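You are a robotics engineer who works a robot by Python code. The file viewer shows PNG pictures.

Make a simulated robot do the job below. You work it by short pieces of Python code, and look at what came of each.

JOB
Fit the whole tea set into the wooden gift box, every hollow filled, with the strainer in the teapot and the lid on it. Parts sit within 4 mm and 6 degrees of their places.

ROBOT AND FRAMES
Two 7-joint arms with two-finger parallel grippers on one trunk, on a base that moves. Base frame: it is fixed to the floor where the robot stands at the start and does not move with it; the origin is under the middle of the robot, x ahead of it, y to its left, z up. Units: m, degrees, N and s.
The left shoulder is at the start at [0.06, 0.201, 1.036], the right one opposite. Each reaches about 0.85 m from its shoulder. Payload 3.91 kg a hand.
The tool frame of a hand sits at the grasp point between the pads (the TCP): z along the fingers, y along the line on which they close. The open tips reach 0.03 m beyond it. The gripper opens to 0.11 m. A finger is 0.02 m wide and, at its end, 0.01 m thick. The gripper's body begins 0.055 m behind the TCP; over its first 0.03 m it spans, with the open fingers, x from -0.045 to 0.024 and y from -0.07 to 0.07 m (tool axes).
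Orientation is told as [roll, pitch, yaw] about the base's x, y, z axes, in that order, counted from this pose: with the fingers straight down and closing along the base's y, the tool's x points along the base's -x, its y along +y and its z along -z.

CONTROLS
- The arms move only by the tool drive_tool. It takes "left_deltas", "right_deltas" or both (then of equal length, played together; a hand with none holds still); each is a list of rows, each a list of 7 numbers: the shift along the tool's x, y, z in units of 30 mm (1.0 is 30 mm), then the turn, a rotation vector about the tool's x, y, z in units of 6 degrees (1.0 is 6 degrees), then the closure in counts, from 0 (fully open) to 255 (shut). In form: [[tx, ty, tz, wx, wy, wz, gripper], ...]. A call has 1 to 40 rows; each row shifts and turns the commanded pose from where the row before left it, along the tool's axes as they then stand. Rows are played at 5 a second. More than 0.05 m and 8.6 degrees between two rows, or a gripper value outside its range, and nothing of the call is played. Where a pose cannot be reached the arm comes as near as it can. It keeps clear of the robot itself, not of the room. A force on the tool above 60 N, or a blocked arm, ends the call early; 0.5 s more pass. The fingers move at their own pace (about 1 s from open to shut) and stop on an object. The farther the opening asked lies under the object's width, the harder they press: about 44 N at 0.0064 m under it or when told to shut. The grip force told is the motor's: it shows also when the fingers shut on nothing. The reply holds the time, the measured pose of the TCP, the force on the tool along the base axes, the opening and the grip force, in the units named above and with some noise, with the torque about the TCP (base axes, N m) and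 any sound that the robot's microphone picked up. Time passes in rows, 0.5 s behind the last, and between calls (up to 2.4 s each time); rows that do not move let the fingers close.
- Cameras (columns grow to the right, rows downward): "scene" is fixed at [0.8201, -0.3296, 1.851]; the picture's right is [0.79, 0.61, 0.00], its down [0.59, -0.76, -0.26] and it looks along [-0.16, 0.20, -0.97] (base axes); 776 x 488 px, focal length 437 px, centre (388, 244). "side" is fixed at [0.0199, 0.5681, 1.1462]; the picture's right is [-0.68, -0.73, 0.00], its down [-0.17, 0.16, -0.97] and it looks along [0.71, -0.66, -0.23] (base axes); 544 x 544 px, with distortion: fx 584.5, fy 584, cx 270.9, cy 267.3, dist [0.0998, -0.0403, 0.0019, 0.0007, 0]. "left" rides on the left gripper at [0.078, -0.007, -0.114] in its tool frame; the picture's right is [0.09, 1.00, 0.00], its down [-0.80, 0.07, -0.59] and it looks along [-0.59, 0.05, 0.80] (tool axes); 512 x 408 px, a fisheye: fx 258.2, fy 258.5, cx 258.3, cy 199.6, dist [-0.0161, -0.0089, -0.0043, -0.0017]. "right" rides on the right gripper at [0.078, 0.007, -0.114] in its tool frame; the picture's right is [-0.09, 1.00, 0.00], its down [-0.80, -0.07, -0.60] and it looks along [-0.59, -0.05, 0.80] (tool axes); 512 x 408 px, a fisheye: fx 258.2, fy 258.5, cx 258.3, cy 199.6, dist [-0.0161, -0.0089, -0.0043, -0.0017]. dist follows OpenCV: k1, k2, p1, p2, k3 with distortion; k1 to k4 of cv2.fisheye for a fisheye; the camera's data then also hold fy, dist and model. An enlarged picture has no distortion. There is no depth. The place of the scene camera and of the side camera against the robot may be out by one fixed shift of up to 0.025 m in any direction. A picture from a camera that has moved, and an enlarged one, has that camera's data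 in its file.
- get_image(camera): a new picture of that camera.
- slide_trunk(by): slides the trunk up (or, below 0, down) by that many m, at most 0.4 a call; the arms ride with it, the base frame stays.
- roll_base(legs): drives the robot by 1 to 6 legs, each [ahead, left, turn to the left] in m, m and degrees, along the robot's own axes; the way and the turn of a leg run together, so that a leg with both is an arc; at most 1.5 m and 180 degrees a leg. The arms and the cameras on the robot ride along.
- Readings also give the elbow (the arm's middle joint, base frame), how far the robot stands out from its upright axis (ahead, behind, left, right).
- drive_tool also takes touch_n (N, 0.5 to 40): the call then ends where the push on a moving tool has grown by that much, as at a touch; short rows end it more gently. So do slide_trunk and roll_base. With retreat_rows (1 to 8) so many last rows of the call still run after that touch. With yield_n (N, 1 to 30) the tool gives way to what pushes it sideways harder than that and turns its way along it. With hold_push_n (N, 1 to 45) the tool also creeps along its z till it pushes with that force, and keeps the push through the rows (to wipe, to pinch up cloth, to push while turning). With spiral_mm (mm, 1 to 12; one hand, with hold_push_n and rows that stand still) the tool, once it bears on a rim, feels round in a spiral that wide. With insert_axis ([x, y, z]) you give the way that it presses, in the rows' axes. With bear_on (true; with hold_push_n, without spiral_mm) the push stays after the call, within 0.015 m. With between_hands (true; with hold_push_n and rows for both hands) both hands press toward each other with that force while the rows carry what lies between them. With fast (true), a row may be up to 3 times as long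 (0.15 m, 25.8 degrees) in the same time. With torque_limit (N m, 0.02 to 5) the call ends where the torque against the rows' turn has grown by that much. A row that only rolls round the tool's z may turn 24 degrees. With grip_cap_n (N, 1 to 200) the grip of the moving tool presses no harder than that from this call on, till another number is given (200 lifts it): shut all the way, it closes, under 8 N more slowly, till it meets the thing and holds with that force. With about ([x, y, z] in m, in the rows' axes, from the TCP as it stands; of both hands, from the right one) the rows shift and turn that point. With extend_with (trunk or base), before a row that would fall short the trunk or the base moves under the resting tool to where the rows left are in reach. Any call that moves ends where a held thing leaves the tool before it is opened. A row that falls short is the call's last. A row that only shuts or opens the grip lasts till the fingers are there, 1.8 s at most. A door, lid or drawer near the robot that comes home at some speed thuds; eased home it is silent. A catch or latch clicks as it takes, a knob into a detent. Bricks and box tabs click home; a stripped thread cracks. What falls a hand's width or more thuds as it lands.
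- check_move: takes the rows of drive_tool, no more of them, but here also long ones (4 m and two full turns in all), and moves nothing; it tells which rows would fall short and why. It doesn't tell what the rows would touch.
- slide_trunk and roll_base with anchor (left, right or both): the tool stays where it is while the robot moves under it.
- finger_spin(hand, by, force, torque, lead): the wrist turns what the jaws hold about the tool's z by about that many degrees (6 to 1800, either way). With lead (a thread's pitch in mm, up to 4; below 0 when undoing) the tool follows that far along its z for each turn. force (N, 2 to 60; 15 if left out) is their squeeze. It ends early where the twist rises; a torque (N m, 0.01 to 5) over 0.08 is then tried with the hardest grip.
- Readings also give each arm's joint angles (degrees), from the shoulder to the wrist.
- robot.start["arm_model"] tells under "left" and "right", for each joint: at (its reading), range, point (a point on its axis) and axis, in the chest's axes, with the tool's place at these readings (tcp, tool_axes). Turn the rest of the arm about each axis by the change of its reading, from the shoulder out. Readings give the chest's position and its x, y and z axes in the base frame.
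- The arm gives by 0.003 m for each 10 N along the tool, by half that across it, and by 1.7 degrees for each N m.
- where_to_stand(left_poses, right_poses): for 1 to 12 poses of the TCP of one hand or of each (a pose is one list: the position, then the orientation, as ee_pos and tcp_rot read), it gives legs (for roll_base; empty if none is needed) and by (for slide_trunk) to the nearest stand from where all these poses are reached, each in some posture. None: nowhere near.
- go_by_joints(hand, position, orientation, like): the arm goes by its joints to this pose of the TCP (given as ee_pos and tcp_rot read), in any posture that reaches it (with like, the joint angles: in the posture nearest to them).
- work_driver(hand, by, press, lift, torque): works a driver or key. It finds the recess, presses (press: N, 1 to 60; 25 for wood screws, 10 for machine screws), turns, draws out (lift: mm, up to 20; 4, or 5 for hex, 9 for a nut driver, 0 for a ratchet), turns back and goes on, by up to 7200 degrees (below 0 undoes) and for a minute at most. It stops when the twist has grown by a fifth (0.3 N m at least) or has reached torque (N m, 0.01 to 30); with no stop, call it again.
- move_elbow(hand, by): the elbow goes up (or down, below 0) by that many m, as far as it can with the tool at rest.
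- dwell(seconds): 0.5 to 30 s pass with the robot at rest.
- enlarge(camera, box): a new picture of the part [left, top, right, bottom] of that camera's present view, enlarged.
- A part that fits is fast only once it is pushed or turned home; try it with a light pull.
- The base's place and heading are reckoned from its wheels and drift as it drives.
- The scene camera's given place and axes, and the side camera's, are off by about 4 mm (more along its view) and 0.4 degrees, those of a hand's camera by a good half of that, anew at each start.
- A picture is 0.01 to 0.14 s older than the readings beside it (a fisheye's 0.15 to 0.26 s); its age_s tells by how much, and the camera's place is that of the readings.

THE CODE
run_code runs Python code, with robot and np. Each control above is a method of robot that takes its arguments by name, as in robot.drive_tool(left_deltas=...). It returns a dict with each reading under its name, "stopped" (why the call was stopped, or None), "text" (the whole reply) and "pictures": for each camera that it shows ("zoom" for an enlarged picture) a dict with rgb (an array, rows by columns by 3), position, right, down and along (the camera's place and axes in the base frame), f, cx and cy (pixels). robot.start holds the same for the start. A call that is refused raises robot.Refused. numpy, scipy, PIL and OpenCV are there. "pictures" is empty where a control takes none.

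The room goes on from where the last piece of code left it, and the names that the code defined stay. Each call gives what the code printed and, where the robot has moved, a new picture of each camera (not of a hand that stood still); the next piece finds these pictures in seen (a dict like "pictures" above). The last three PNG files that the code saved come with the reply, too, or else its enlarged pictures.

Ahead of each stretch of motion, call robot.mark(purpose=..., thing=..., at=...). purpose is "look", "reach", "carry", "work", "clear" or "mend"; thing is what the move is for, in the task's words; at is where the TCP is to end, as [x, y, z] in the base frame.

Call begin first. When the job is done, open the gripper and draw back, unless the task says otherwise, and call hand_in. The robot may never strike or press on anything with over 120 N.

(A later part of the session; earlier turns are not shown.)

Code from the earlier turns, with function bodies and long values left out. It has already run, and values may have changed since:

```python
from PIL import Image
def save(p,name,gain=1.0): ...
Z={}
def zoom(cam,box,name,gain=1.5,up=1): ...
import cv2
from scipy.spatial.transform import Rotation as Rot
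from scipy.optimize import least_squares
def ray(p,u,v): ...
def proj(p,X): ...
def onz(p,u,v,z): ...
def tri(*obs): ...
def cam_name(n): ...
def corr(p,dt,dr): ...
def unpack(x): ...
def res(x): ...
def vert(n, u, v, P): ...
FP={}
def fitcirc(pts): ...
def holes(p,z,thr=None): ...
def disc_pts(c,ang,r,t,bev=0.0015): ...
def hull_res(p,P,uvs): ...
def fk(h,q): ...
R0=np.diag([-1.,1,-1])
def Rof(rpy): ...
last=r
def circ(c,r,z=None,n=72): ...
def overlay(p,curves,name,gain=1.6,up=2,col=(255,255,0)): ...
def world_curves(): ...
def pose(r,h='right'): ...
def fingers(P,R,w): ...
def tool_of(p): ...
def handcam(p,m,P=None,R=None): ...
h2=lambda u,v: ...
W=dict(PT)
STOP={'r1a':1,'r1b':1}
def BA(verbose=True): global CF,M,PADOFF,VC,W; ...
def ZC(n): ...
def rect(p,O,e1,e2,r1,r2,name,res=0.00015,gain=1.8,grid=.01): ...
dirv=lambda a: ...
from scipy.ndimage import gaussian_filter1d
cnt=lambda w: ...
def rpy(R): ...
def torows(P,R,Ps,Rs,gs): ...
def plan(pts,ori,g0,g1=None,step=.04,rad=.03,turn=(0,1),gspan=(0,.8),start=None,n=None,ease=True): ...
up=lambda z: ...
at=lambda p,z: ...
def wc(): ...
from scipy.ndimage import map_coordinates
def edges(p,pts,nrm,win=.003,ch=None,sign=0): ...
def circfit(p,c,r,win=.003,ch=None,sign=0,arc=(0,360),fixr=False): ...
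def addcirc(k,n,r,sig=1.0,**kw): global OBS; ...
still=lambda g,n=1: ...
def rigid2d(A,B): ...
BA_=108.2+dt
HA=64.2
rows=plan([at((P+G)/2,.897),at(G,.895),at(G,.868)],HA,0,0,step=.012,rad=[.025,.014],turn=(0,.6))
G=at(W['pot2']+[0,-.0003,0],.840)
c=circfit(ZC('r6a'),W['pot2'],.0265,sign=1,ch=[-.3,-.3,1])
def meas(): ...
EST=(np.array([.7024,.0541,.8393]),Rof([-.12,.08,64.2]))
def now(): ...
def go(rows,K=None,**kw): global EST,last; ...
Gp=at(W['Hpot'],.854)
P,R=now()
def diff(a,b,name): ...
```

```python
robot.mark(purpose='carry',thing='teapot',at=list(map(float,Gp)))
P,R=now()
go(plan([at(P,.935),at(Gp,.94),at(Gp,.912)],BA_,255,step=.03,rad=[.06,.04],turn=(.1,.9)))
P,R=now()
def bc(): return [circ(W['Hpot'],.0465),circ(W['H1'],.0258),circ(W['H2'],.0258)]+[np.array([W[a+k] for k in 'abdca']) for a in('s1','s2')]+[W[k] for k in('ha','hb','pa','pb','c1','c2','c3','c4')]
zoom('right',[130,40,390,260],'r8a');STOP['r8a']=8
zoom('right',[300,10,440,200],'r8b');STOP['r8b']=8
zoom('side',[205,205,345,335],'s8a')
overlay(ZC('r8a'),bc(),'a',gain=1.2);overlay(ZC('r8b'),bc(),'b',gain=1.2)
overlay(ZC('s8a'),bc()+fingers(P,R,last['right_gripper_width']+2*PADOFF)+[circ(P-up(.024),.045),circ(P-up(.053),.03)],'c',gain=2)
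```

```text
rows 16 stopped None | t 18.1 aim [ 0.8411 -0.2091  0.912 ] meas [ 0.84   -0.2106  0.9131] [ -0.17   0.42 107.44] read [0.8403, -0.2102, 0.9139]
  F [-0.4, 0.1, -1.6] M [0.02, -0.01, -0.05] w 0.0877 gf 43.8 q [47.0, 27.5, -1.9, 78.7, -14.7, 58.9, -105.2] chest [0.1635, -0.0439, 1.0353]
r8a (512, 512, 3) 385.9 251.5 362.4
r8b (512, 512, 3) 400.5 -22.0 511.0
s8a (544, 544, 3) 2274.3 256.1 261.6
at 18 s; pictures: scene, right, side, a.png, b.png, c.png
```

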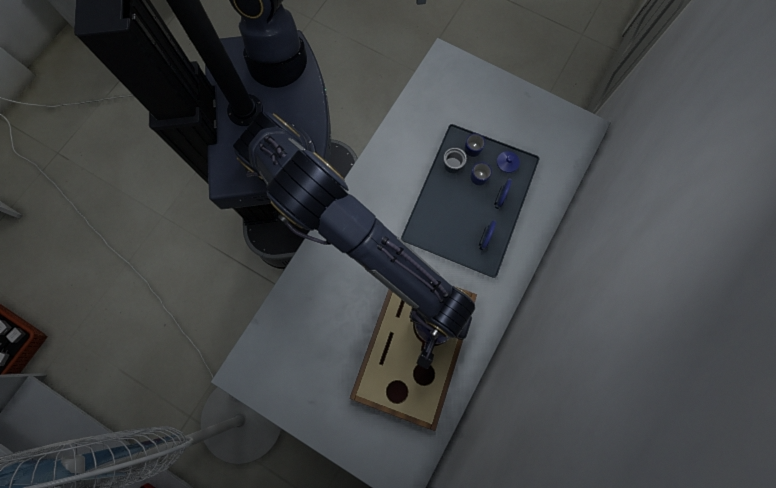

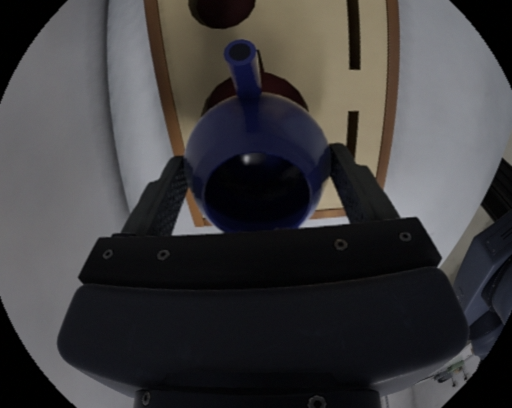

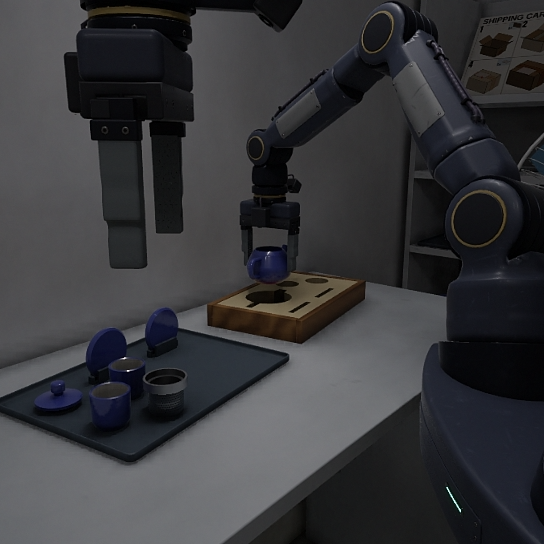

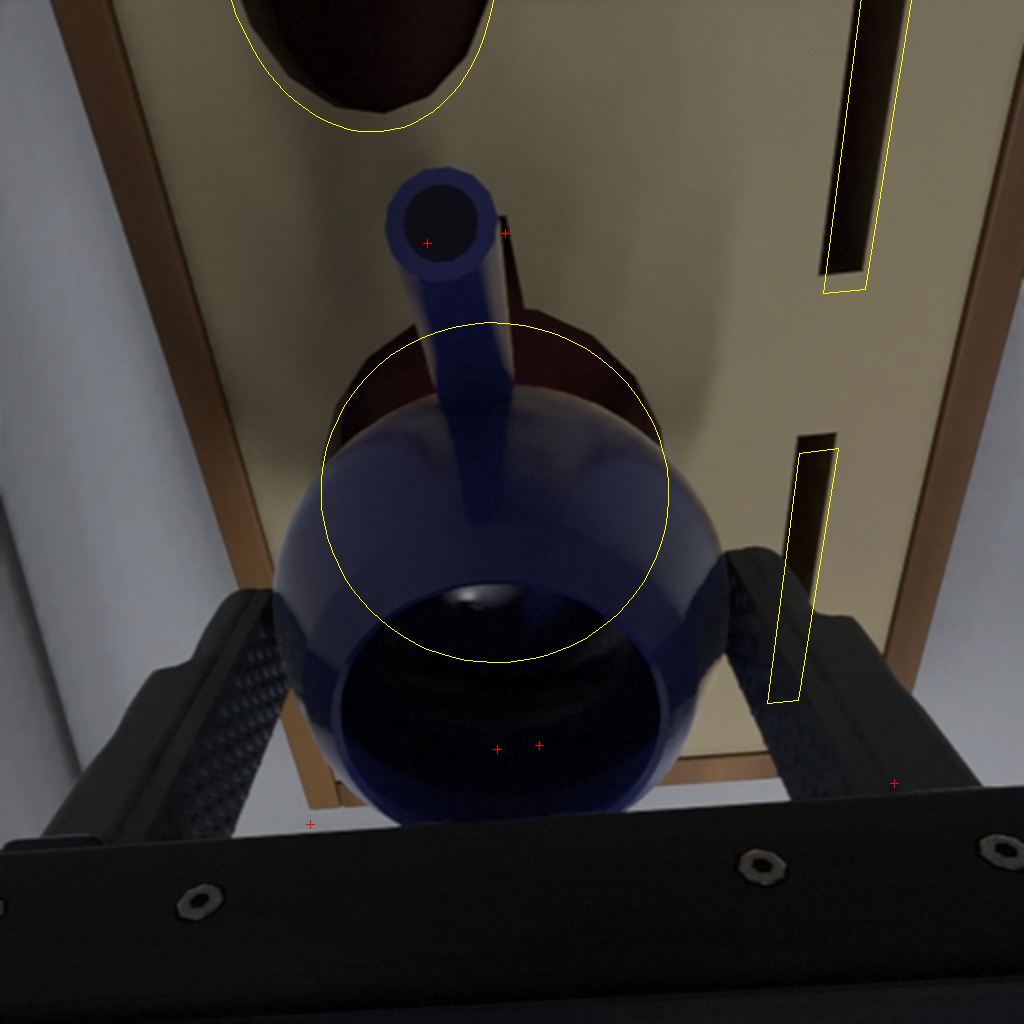

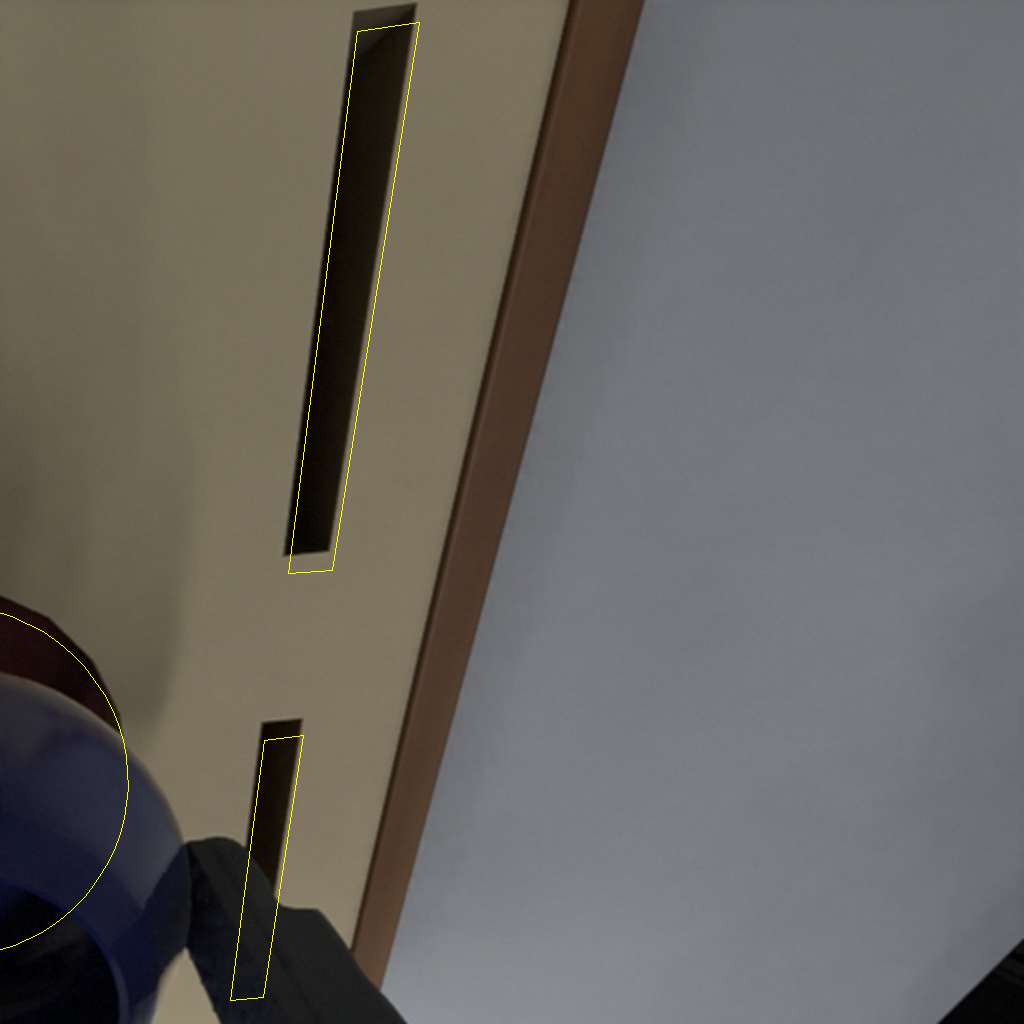

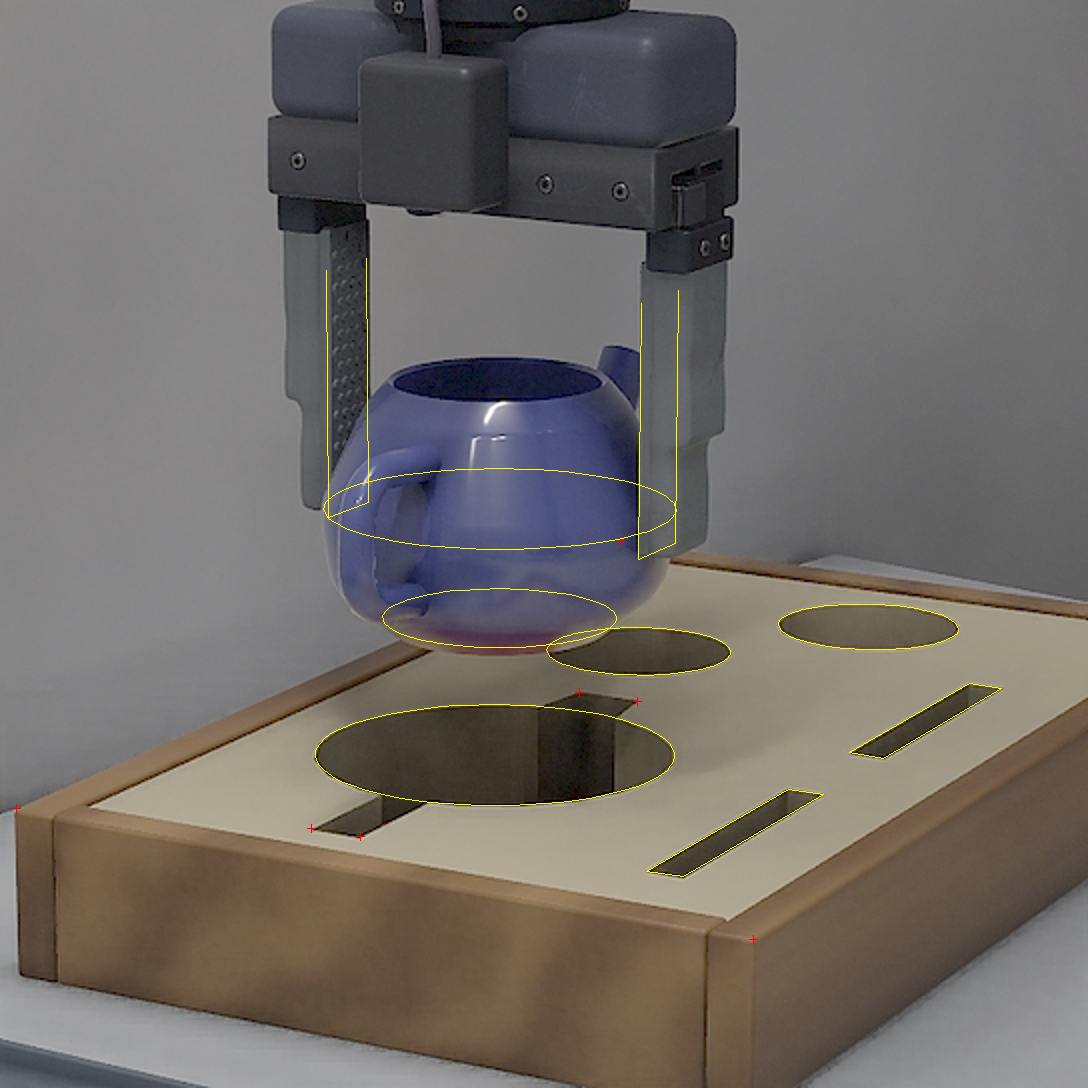

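```python
# outline model of the foam from the scene camera
ZF=float(np.mean([W[k][2] for k in FP]))
def poly_edges(vs,sp=.002,skip=.0012):
    vs=np.array([at(v,ZF) for v in vs]);c=vs.mean(0);Pp=[];Nn=[]
    for a,b in zip(vs,np.roll(vs,-1,0)):
        L=np.linalg.norm(b-a);d=(b-a)/L;n_=np.array([d[1],-d[0],0]);n_*=np.sign(n_@((a+b)/2-c))
        for t in np.linspace(skip,L-skip,max(6,int(L/sp))): Pp.append(a+t*d);Nn.append(n_)
    return np.array(Pp),np.array(Nn)
def circ_edges(c,r,n=80):
    th=np.linspace(0,2*np.pi,n,endpoint=False);N=np.c_[np.cos(th),np.sin(th),0*th];return at(c,ZF)+r*N,N
def foam_edge(p,Pp,Nn,win):
    """last rise to foam brightness along each outward normal"""
    ts=np.linspace(-win,win,81);im=cv2.GaussianBlur(p['rgb'].astype(np.float32),(0,0),.6);out=np.full(len(Pp),np.nan)
    for i,(X_,n_) in enumerate(zip(Pp,Nn)):
        if (X_-p['position'])@p['along']<.02: continue
        q=proj(p,X_+np.outer(ts,n_))
        if q.min()<2 or q[:,0].max()>im.shape[1]-3 or q[:,1].max()>im.shape[0]-3: continue
        v=np.stack([map_coordinates(im[...,c],[q[:,1],q[:,0]],order=1) for c in range(3)],1);o=v[-6:].mean(0);g=v[:,1]
        if not(o[1]>1.15*o[2] and o[0]<1.25*o[1] and o[1]>25): continue
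        k=np.where(g<.8*o[1])[0]
        if len(k)==0: continue
        k=k[-1];d=gaussian_filter1d(g,1.5,order=1,mode='nearest');w_=max(3,int(.0007/(ts[1]-ts[0])));lo=max(0,k-w_);j=lo+np.argmax(d[lo:k+w_+1])
        inn=v[max(0,j-w_)]
        if j<3 or j>76 or inn[2]>inn[0]+3: continue
        out[i]=ts[j]
    return out
MOD={}
for k,n,(Pp,Nn) in (('s1','tbox',poly_edges([W['s1'+k] for k in 'abdc'])),('s2','tbox2',poly_edges([W['s2'+k] for k in 'abdc'])),('Hpot','tb3',circ_edges(W['Hpot'],.0465,120)),('H1','tb4',circ_edges(W['H1'],.0258)),('H2','tb4',circ_edges(W['H2'],.0258))):
    t=foam_edge(ZC(n),Pp,Nn,.002);ok=np.isfinite(t)&(np.abs(t-np.nanmedian(t))<.001)
    MOD[k]=(Pp[ok]+t[ok,None]*Nn[ok],Nn[ok]);print(k,ok.sum(),len(t),np.nanmean(t),np.nanstd(t))
    if k[0]=='H': cc=fitcirc(MOD[k][0]);print(cc);W[k]=at(cc[0],ZF)
    else:
        e1,e2=dirv(BA_),dirv(BA_+90);Q,N=MOD[k];g=lambda e:np.median((Q@e)[N@e>.9])
        W[k]=at(e1*(g(e1)-g(-e1))/2+e2*(g(e2)-g(-e2))/2,ZF);print(W[k],g(e1)+g(-e1),g(e2)+g(-e2))
d=W['s1']-W['s2'];print(np.degrees(np.arctan2(d[1],d[0])))
BOX={k:W[k].copy() for k in MOD};BOXC=W['Hpot'].copy()
def boxfit(names,keys,x0=None,tilt=.2,zs=.001):
    """pose of the box in the frame in which the tool stands at EST"""
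    P,R=now();x=np.zeros(6) if x0 is None else np.array(x0,float)
    Q=np.vstack([MOD[k][0] for k in keys]);N=np.vstack([MOD[k][1] for k in keys]);cams=[handcam(Z[n],M,P,R) for n in names]
    tf=lambda x,X:Rot.from_rotvec(x[3:]).apply(X-BOXC)+BOXC+x[:3]
    for win in (.006,.003,.0015):
        ob=[]
        for p in cams:
            Qx,Nx=tf(x,Q),Rot.from_rotvec(x[3:]).apply(N);t=foam_edge(p,Qx,Nx,win);ok=np.isfinite(t)
            ob.append((p['position'],Qx[ok]+t[ok,None]*Nx[ok]-p['position'],Q[ok],N[ok]))
        def f(x):
            Ri=Rot.from_rotvec(x[3:]).inv();r=[]
            for o,D,q,n_ in ob:
                o2=Ri.apply(o-BOXC-x[:3])+BOXC;D2=Ri.apply(D);Xh=o2+D2*((ZF-o2[2])/D2[:,2])[:,None];e=((Xh-q)*n_).sum(1)/.0003
                r.append(np.sign(e)*np.sqrt(np.log1p(e*e))*.4)
            return np.r_[np.concatenate(r),x[2]/zs,x[3:5]/np.radians(tilt)]
        s=least_squares(f,x,x_scale=.001);x=s.x
    print('boxfit n',len(s.fun)-3,'med',round(float(np.median(np.abs(s.fun))/.4*.3),2),'mm  shift',x[:3]*1000,'rot',np.degrees(x[3:]))
    return x,(lambda X:tf(x,np.array(X)))
zoom('right',[165,0,320,110],'r8c');STOP['r8c']=8
x0=np.r_[-.004*dirv(BA_),0,0,0]
for tl,zs in((.01,.0001),(.2,.001),(3,.01)):
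    xb,TB=boxfit(['r8a','r8b','r8c'],['s1','s2','Hpot','H1'],x0,tl,zs)
    P,R=now();print('  hollow in tool',R.T@(TB(BOX['Hpot'])-P),'world',TB(BOX['Hpot'])-P)
def inhand(n): return handcam(Z[n],M,np.zeros(3),R0)   # frame: tool upright at origin, yaw 0
print(circfit(inhand('r7a'),[0,0,.0093],.0263,sign=1,ch=[-.3,-.3,1],arc=(50,310),fixr=True,win=.0015))
print(circfit(inhand('r8a'),[0,0,.0093],.0263,sign=1,ch=[-.3,-.3,1],arc=(50,310),fixr=True,win=.0015))
print(circfit(inhand('r7a'),[0,0,-.024],.045,sign=-1,ch=[-.5,-.5,1],arc=(100,260)))
print(circfit(inhand('r8a'),[0,0,-.024],.045,sign=-1,ch=[-1,0,1],arc=(100,260)))
print('spout',onz(inhand('r8a'),*h2(441,223),.0032))
```

```text
s1 90 90 0.0001994444444444445 0.00024100420056786983
[ 0.7511 -0.2061  0.8233] 0.07852424737250352 0.010068619620487662
s2 90 90 0.0001683333333333334 0.0002466948182133815
[ 0.7857 -0.3154  0.8233] 0.07839389816842479 0.010078183046833056
Hpot 107 120 -9.672897196261677e-05 0.00019434421578054328
(array([ 0.8411, -0.2091]), np.float64(0.0464), np.float64(0.00019))
H1 80 80 -0.00011937499999999995 0.00019692856414192433
(array([ 0.8883, -0.3093]), np.float64(0.0257), np.float64(0.00017))
H2 80 80 -0.00010874999999999995 0.0001988678895649069
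(array([ 0.8626, -0.3769]), np.float64(0.0257), np.float64(0.00017))
107.54255529029109
r8c (512, 512, 3) 624.5 313.2 703.9
boxfit n 339 med 0.18 mm  shift [ 3.2939 -2.4949 -0.0337] rot [ 0.0004 -0.0005  0.0236]
  hollow in tool [ 0.0023 -0.0031  0.0894] world [ 0.0039 -0.0016 -0.0894]
boxfit n 420 med 0.08 mm  shift [ 1.576  -1.7079 -3.6655] rot [ 0.1484 -0.1239 -0.0089]
  hollow in tool [ 0.001  -0.0017  0.093 ] world [ 0.0022 -0.0008 -0.093 ]
boxfit n 421 med 0.08 mm  shift [ 1.5231 -1.7079 -3.8612] rot [ 0.1075 -0.1716 -0.0015]
  hollow in tool [ 0.001  -0.0017  0.0932] world [ 0.0022 -0.0008 -0.0932]
(array([ 0.0007, -0.    ,  0.0093]), 0.0263, 0.13, 68)
(array([ 0.0008, -0.    ,  0.0093]), 0.0263, 0.17, 81)
(array([-0.0007,  0.0003, -0.024 ]), np.float64(0.04412), 0.17, 82)
(array([-0.0025,  0.0003, -0.024 ]), np.float64(0.04305), 0.26, 83)
spout [-0.07   -0.0004  0.0032]
at 18 s; pictures: r8c.png
```

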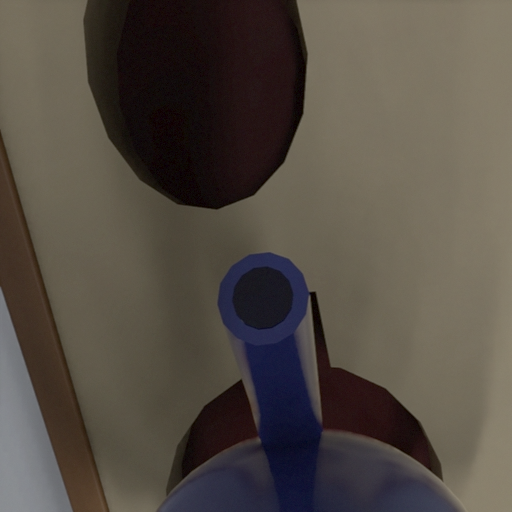

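```python
g=robot.get_image(camera='right');print(g['text'],g['taken'],g['pictures']['right']['age_s'],tool_of(g['pictures']['right'])[0],tool_of(Z['r8a'])[0],tool_of(Z['r8c'])[0],Z['r8a']['age_s'],Z['r8c']['age_s'])
zoom('right',[130,40,390,260],'r8d');zoom('right',[300,10,440,200],'r8e');Z['r8f']=g['pictures']['right']
for ns in (['r8a'],['r8d'],['r8d','r8e'],['r8c'],['r8f']):
    xb,TB=boxfit(ns,['s1','s2','Hpot','H1'],x0,.2,.003);print('  hollow in tool',R.T@(TB(BOX['Hpot'])-P))
zoom('side',[225,215,315,305],'s8b')
overlay(ZC('s8b'),bc()+fingers(P,R,last['right_gripper_width']+2*PADOFF)+[circ(P+up(.0093),.0262)],'c',gain=2)
```

```text
taken  0.217 [ 0.8397 -0.211   0.9123] [ 0.8397 -0.211   0.9123] [ 0.8397 -0.211   0.9123] 0.217 0.217
r8d (512, 512, 3) 385.9 251.5 362.4
r8e (512, 512, 3) 400.5 -22.0 511.0
boxfit n 174 med 0.1 mm  shift [ 1.5864 -1.7161 -3.9843] rot [ 0.0236 -0.0146  0.0148]
  hollow in tool [ 0.0011 -0.0017  0.0934]
boxfit n 173 med 0.08 mm  shift [ 1.601  -1.7194 -3.9842] rot [ 0.0287 -0.0111  0.0054]
  hollow in tool [ 0.0011 -0.0017  0.0934]
boxfit n 326 med 0.1 mm  shift [ 1.5955 -1.7274 -3.9724] rot [ 0.0224 -0.0125  0.0088]
  hollow in tool [ 0.0011 -0.0017  0.0933]
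boxfit n 94 med 0.06 mm  shift [ 1.4645 -1.6996 -3.3846] rot [ 0.0232  0.0107 -0.0129]
  hollow in tool [ 0.001  -0.0016  0.0928]
boxfit n 193 med 0.16 mm  shift [ 2.0168 -1.9202 -4.5184] rot [-0.009  -0.0362 -0.0485]
  hollow in tool [ 0.0014 -0.0021  0.0939]
s8b (544, 544, 3) 3530.9 277.5 316.0
at 18 s; pictures: r8e.png, s8b.png, c.png
```

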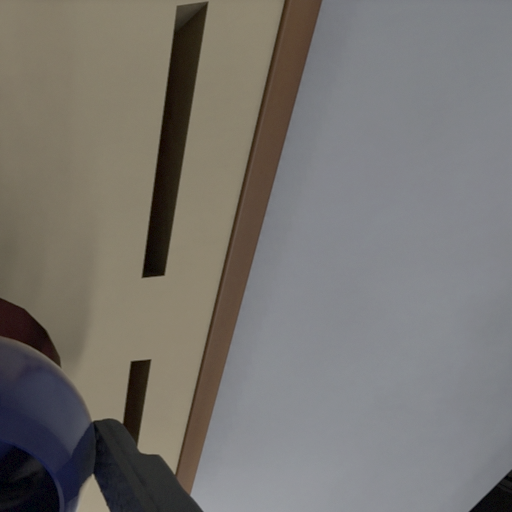

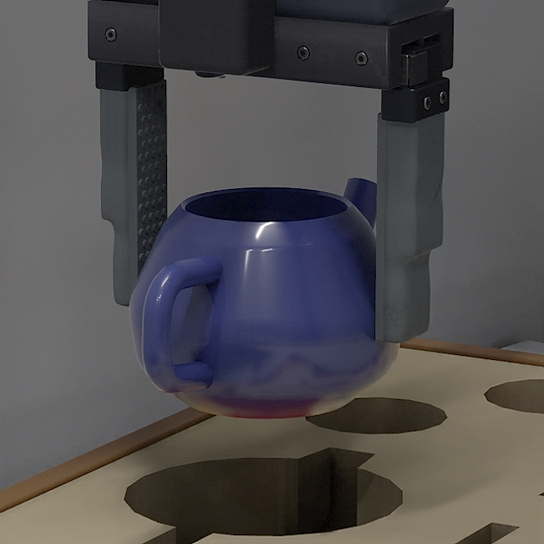

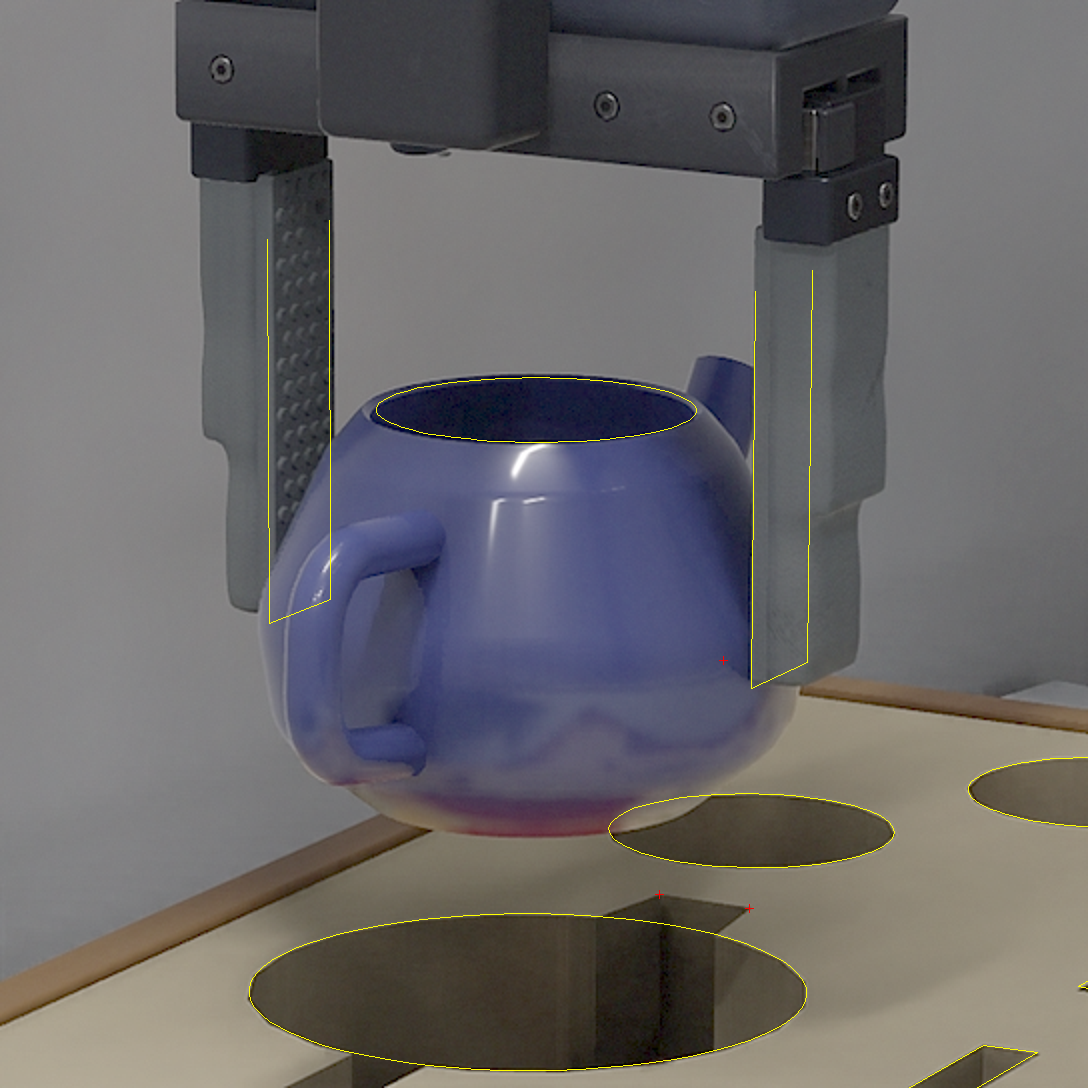

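```python
def soft(rows):
    """split the last row so that the hand is at rest when its picture is taken"""
    l=np.array(rows[-1]);k=lambda f:[*map(float,l[:6]*f),float(l[6])]
    return rows[:-1]+[k(.92),k(.08)]
P,R=now()
Gp=at(P+[.0021,-.0008,0],.854)
robot.mark(purpose='carry',thing='teapot',at=list(map(float,Gp)))
go(soft(plan([at(Gp,.875)],107.5,255,step=.014)))
P,R=now()
zoom('right',[130,40,390,260],'r9a');zoom('right',[300,0,470,200],'r9b');zoom('right',[165,0,320,110],'r9c')
xb,TB=boxfit(['r9a','r9b','r9c'],['s1','s2','Hpot','H1'],None,.2,.003);print('  hollow in tool',R.T@(TB(BOX['Hpot'])-P),TB(BOX['Hpot'])-P)
zoom('side',[225,235,315,325],'s9b')
overlay(handcam(Z['r9a'],M,P,R),[TB(c) for c in bc()],'a',gain=1.5)
overlay(ZC('s9b'),bc()+fingers(P,R,last['right_gripper_width']+2*PADOFF)+[circ(P+up(.0093),.0262)],'c',gain=2)
```

```text
rows 5 stopped None | t 19.3 aim [ 0.8425 -0.2108  0.875 ] meas [ 0.8422 -0.2109  0.874 ] [  0.09  -0.09 107.44] read [0.8421, -0.2103, 0.8739]
  F [0.2, 0.1, -1.6] M [0.03, -0.03, 0.01] w 0.0877 gf 43.3 q [48.2, 31.5, -2.0, 79.2, -14.4, 54.6, -105.5] chest [0.1634, -0.0439, 1.0353]
r9a (512, 512, 3) 385.9 251.5 362.4
r9b (512, 512, 3) 238.5 0.3 511.3
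r9c (512, 512, 3) 624.5 313.2 703.9
boxfit n 361 med 0.1 mm  shift [ 1.256  -1.3909 -2.1344] rot [-0.0416 -0.0398  0.0571]
  hollow in tool [-0.0003 -0.0001  0.0535] [-0.0001  0.0003 -0.0535]
s9b (544, 544, 3) 3534.0 277.5 195.1
at 19 s; pictures: scene, right, side, s9b.png, a.png, c.png
```

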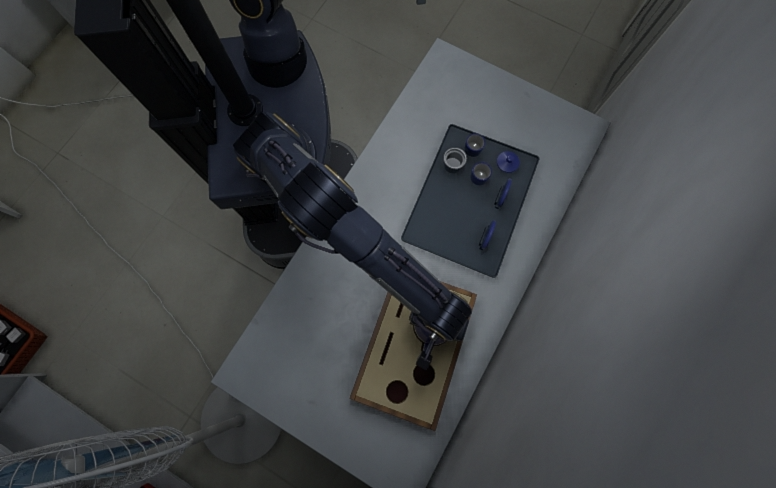

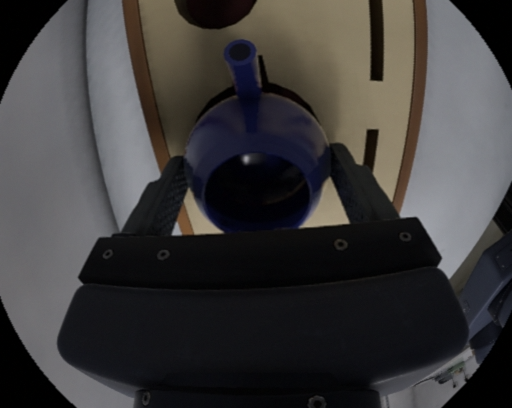

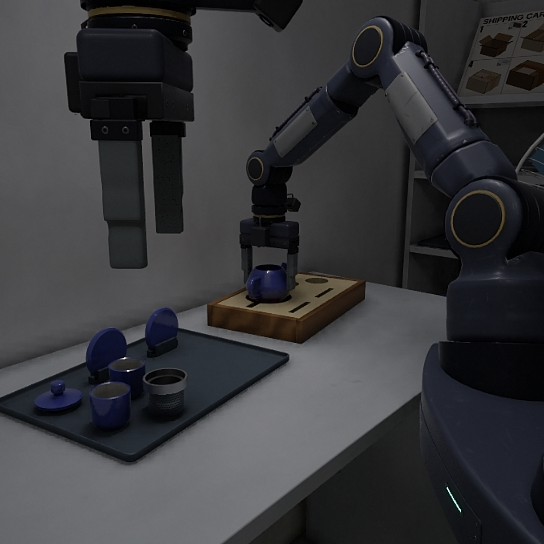

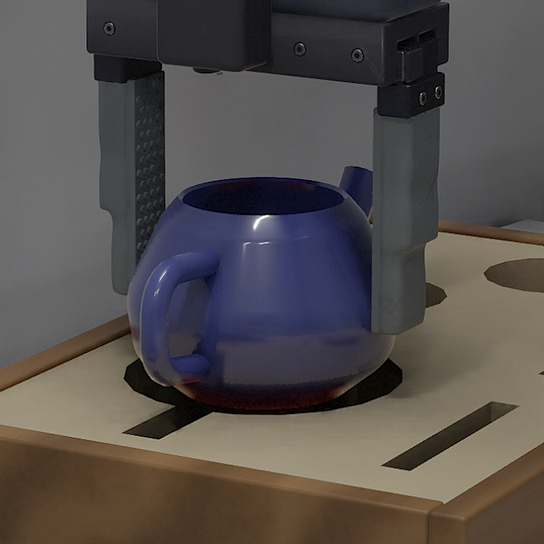

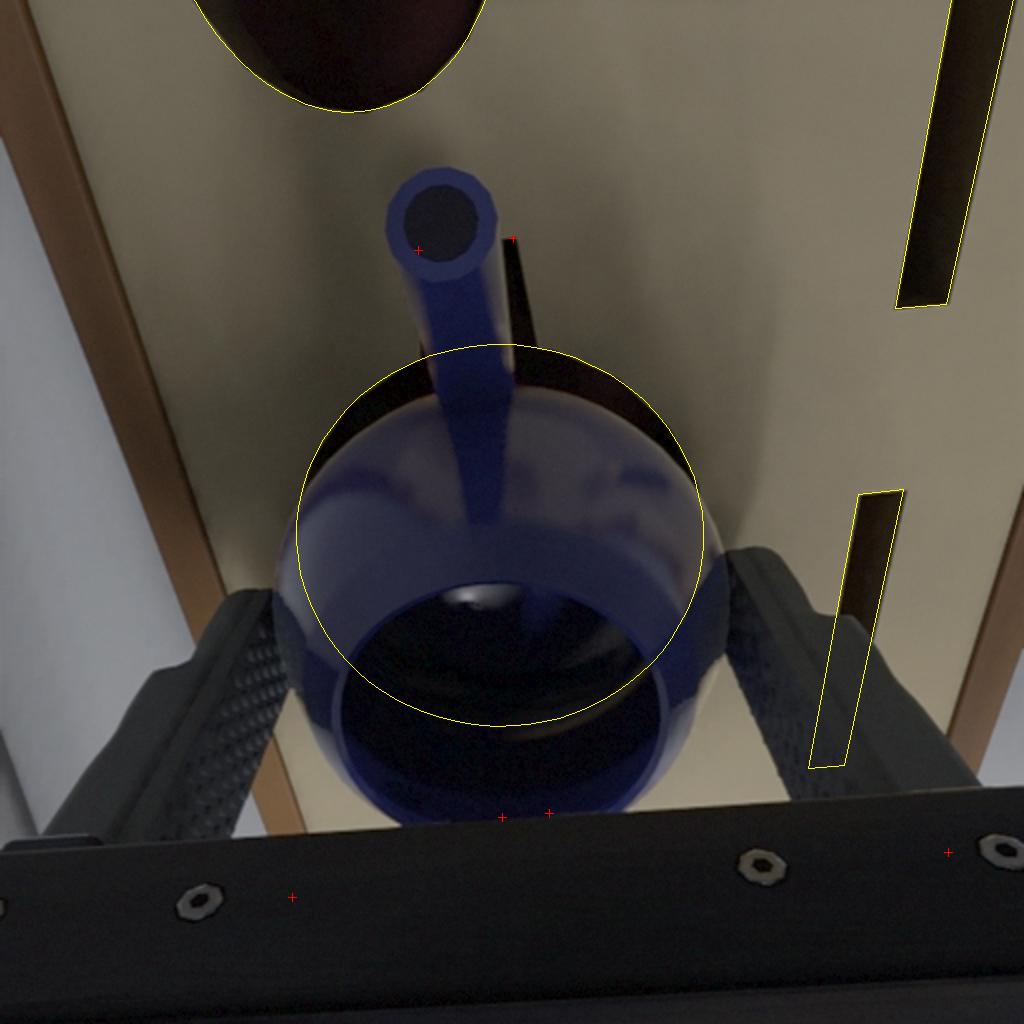

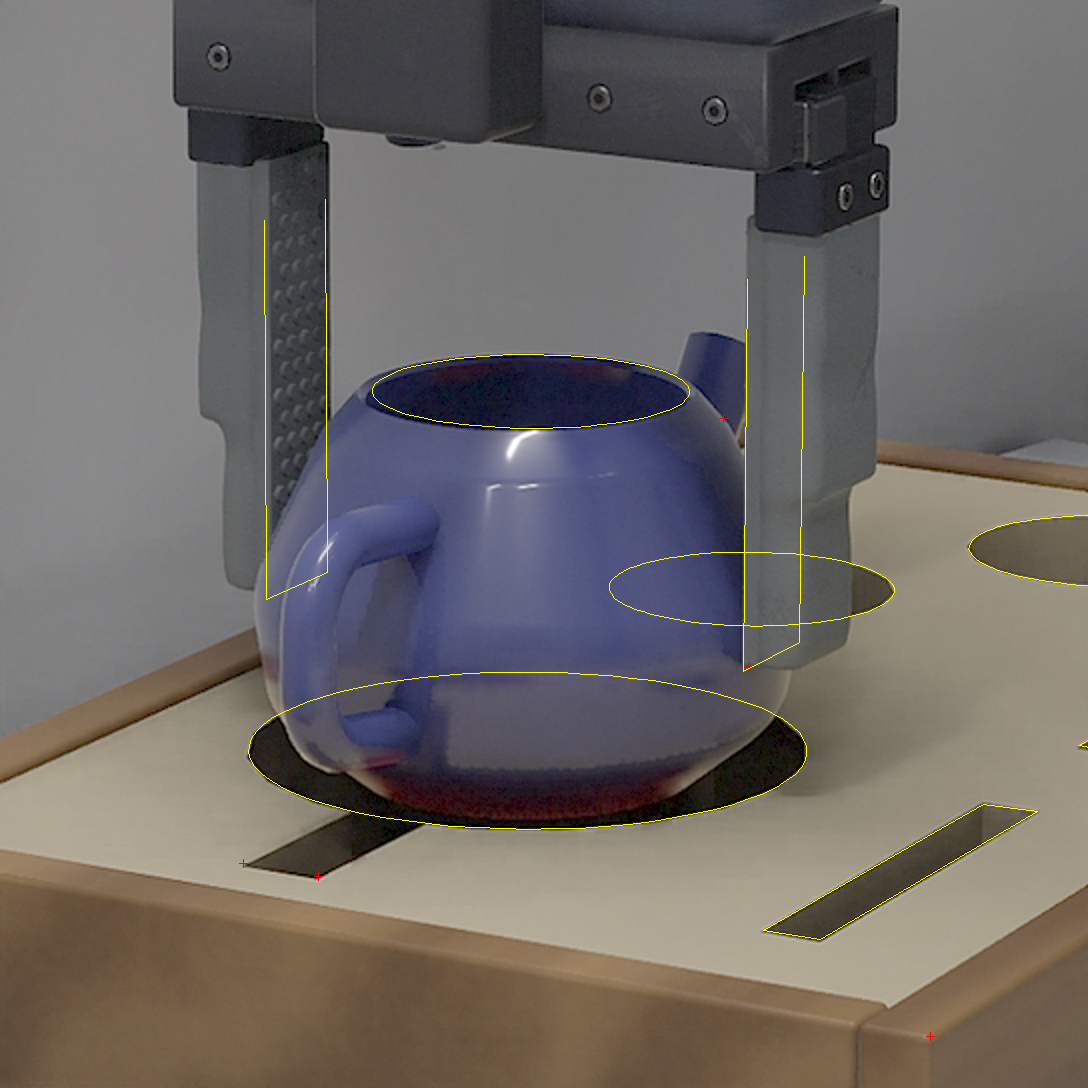

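```python
P,R=now();Gp=at(P,.8528)
robot.mark(purpose='carry',thing='teapot',at=list(map(float,Gp)))
go(plan([Gp],None,255,step=.005),touch_n=4)
P,R=now()
zoom('right',[130,40,390,260],'r10a');zoom('right',[300,0,470,200],'r10b');zoom('right',[165,0,320,110],'r10c')
xb,TB=boxfit(['r10a','r10b','r10c'],['s1','s2','H1'],None,.2,.003);print('  hollow in tool',R.T@(TB(BOX['Hpot'])-P),TB(BOX['Hpot'])-P)
zoom('side',[225,235,315,325],'s10b')
overlay(handcam(Z['r10a'],M,P,R),[],'a',gain=1.7)
overlay(ZC('s10b'),[],'c',gain=2)
```

```text
rows 8 stopped None | t 21.3 aim [ 0.8424 -0.2108  0.8528] meas [ 0.8428 -0.2098  0.8524] [  0.05  -0.07 107.43] read [0.8425, -0.2097, 0.8522]
  F [-1.0, -0.8, -1.8] M [-0.02, 0.03, -0.03] w 0.0877 gf 43.4 q [48.8, 33.7, -2.1, 79.5, -14.5, 52.0, -105.5] chest [0.1635, -0.0439, 1.0353]
r10a (512, 512, 3) 385.9 251.5 362.4
r10b (512, 512, 3) 238.5 0.3 511.3
r10c (512, 512, 3) 624.5 313.2 703.9
boxfit n 248 med 0.11 mm  shift [ 1.3189 -0.6801 -2.0931] rot [-0.0473 -0.031   0.0759]
  hollow in tool [-0.0007 -0.0001  0.0314] [-0.0001  0.0007 -0.0314]
s10b (544, 544, 3) 3534.0 277.5 195.1
at 21 s; pictures: scene, right, side, s10b.png, a.png, c.png
```

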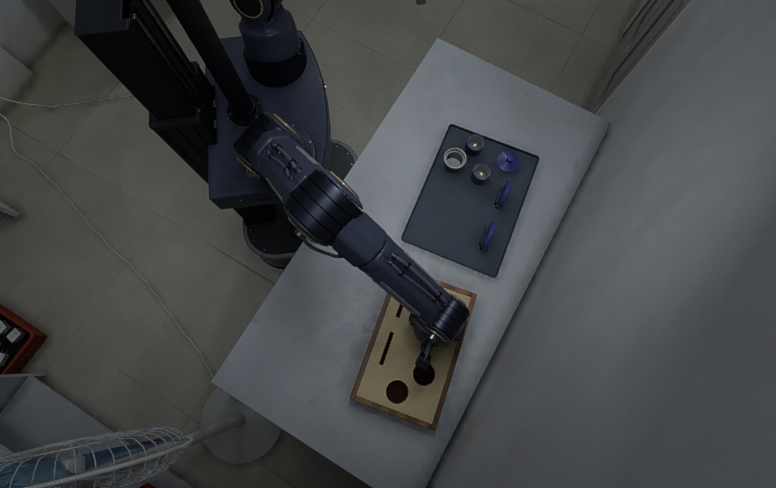

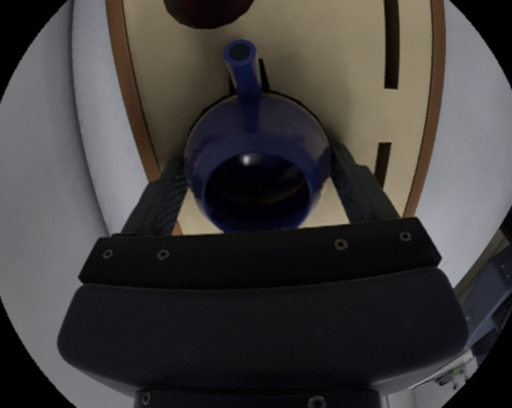

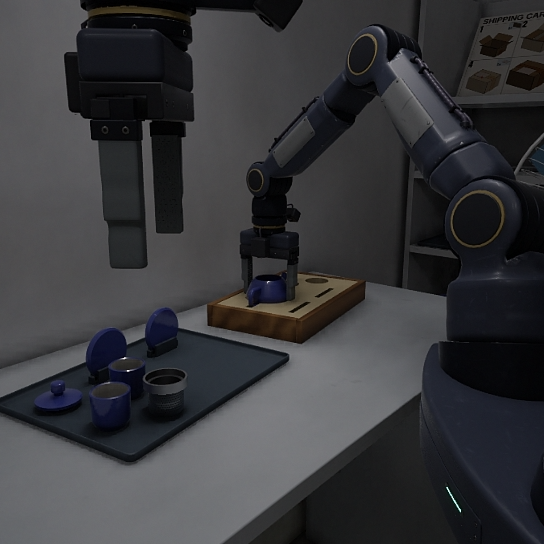

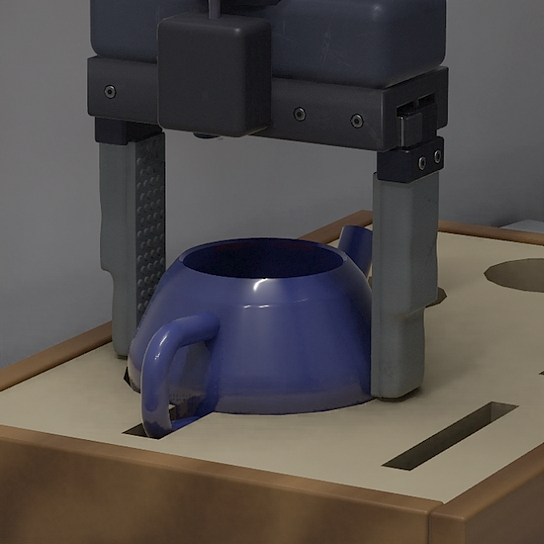

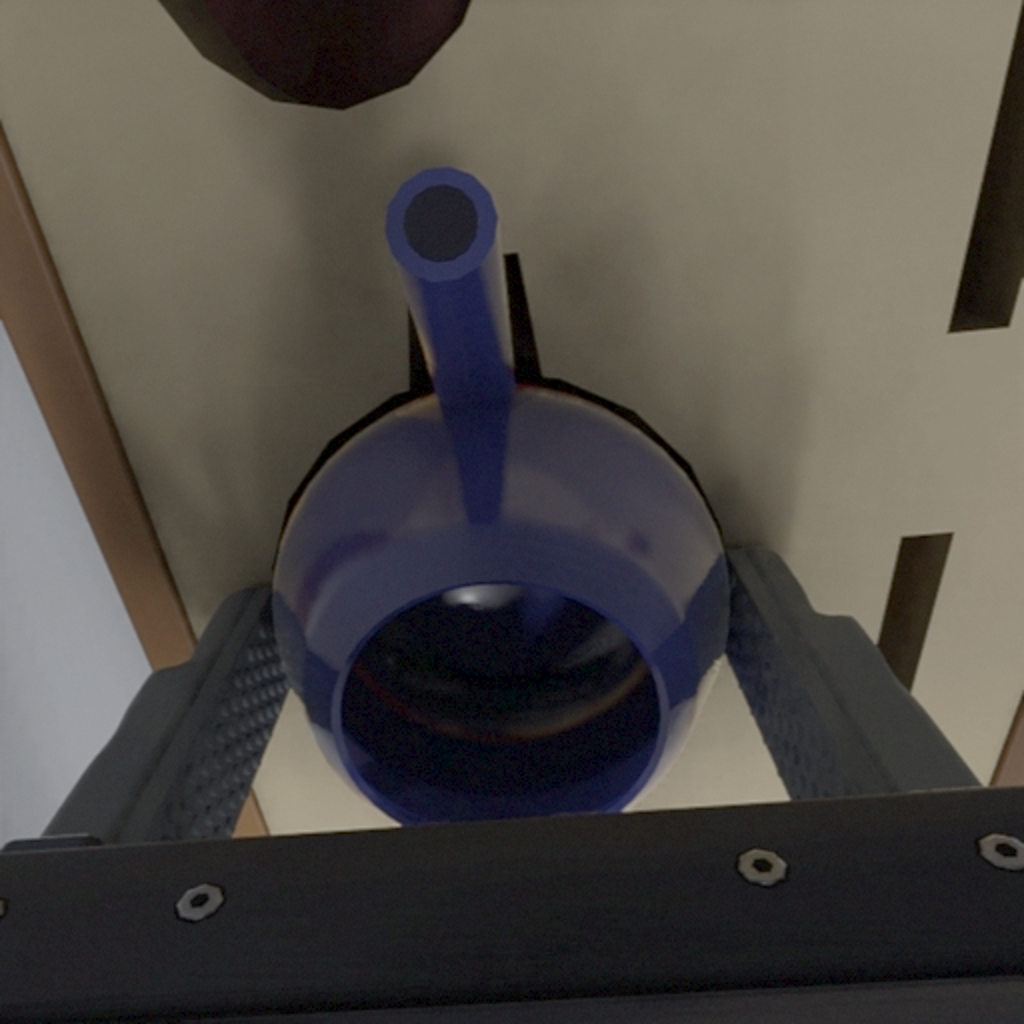

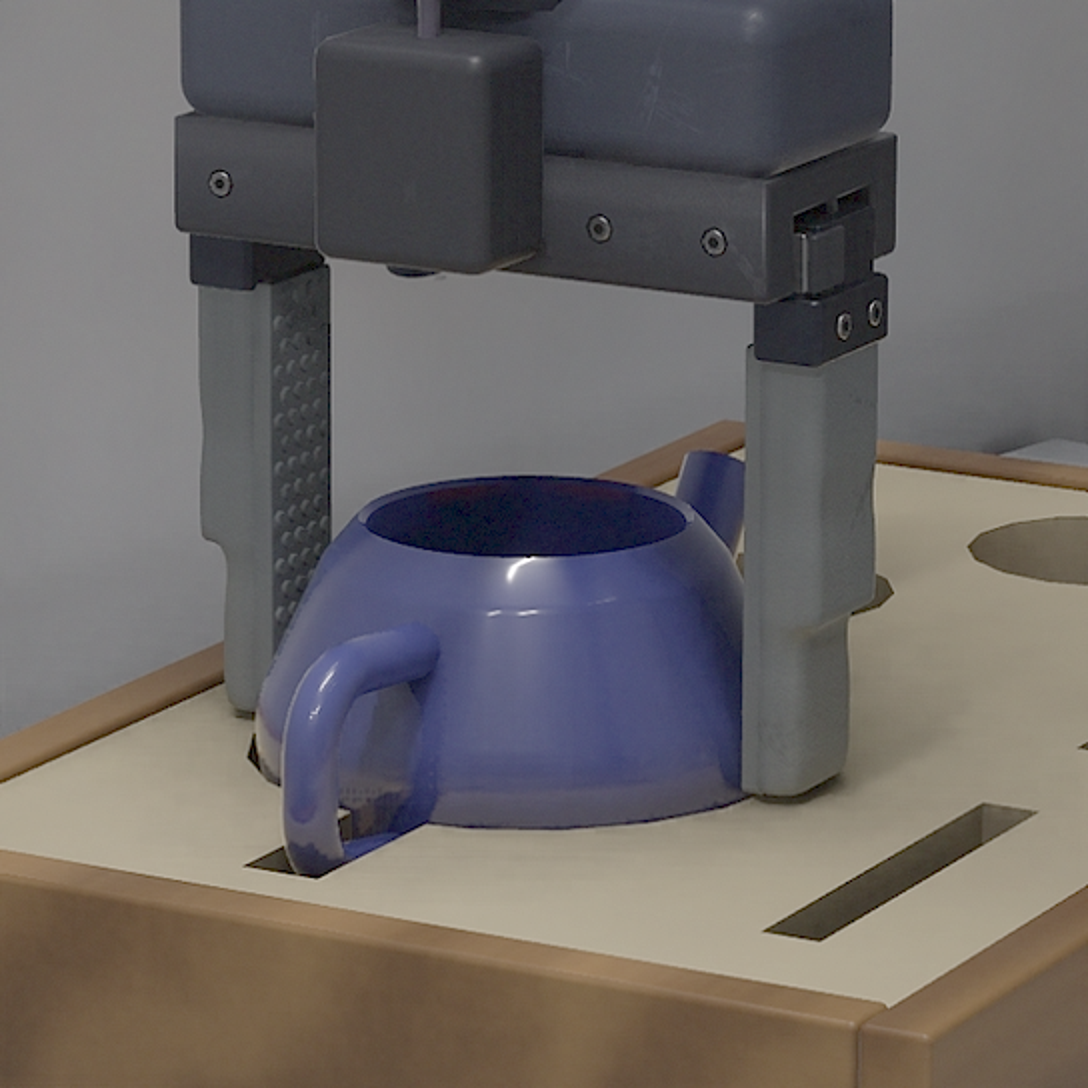

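```python
P,R=now()
robot.mark(purpose='clear',thing='teapot',at=list(map(float,P-up(.0009))))
go([[0,0,.03,0,0,0,cnt(.083)]]+still(cnt(.0863))+still(cnt(.0895))+still(cnt(.097)))
P,R=now()
zoom('right',[130,40,390,260],'r11a')
zoom('side',[225,235,315,325],'s11b')
overlay(handcam(Z['r11a'],M,P,R),[],'a',gain=1.7)
overlay(ZC('s11b'),[circ(BOX['Hpot'],.0262,.856)],'c',gain=2)
```

```text
rows 4 stopped None | t 22.5 aim [ 0.8425 -0.2105  0.8517] meas [ 0.8427 -0.2102  0.8521] [ -0.12  -0.25 107.43] read [0.8425, -0.2099, 0.8517]
  F [-0.4, 0.0, -1.0] M [0.0, -0.01, 0.01] w 0.0967 gf 0.1 q [49.0, 33.7, -2.0, 79.5, -14.3, 51.8, -105.7] chest [0.1633, -0.0439, 1.0353]
   ['right_mean force: [-0.21, 0.05, -0.43]']
r11a (512, 512, 3) 385.9 251.5 362.4
s11b (544, 544, 3) 3534.0 277.5 195.1
at 23 s; pictures: scene, right, side, s11b.png, a.png, c.png
```

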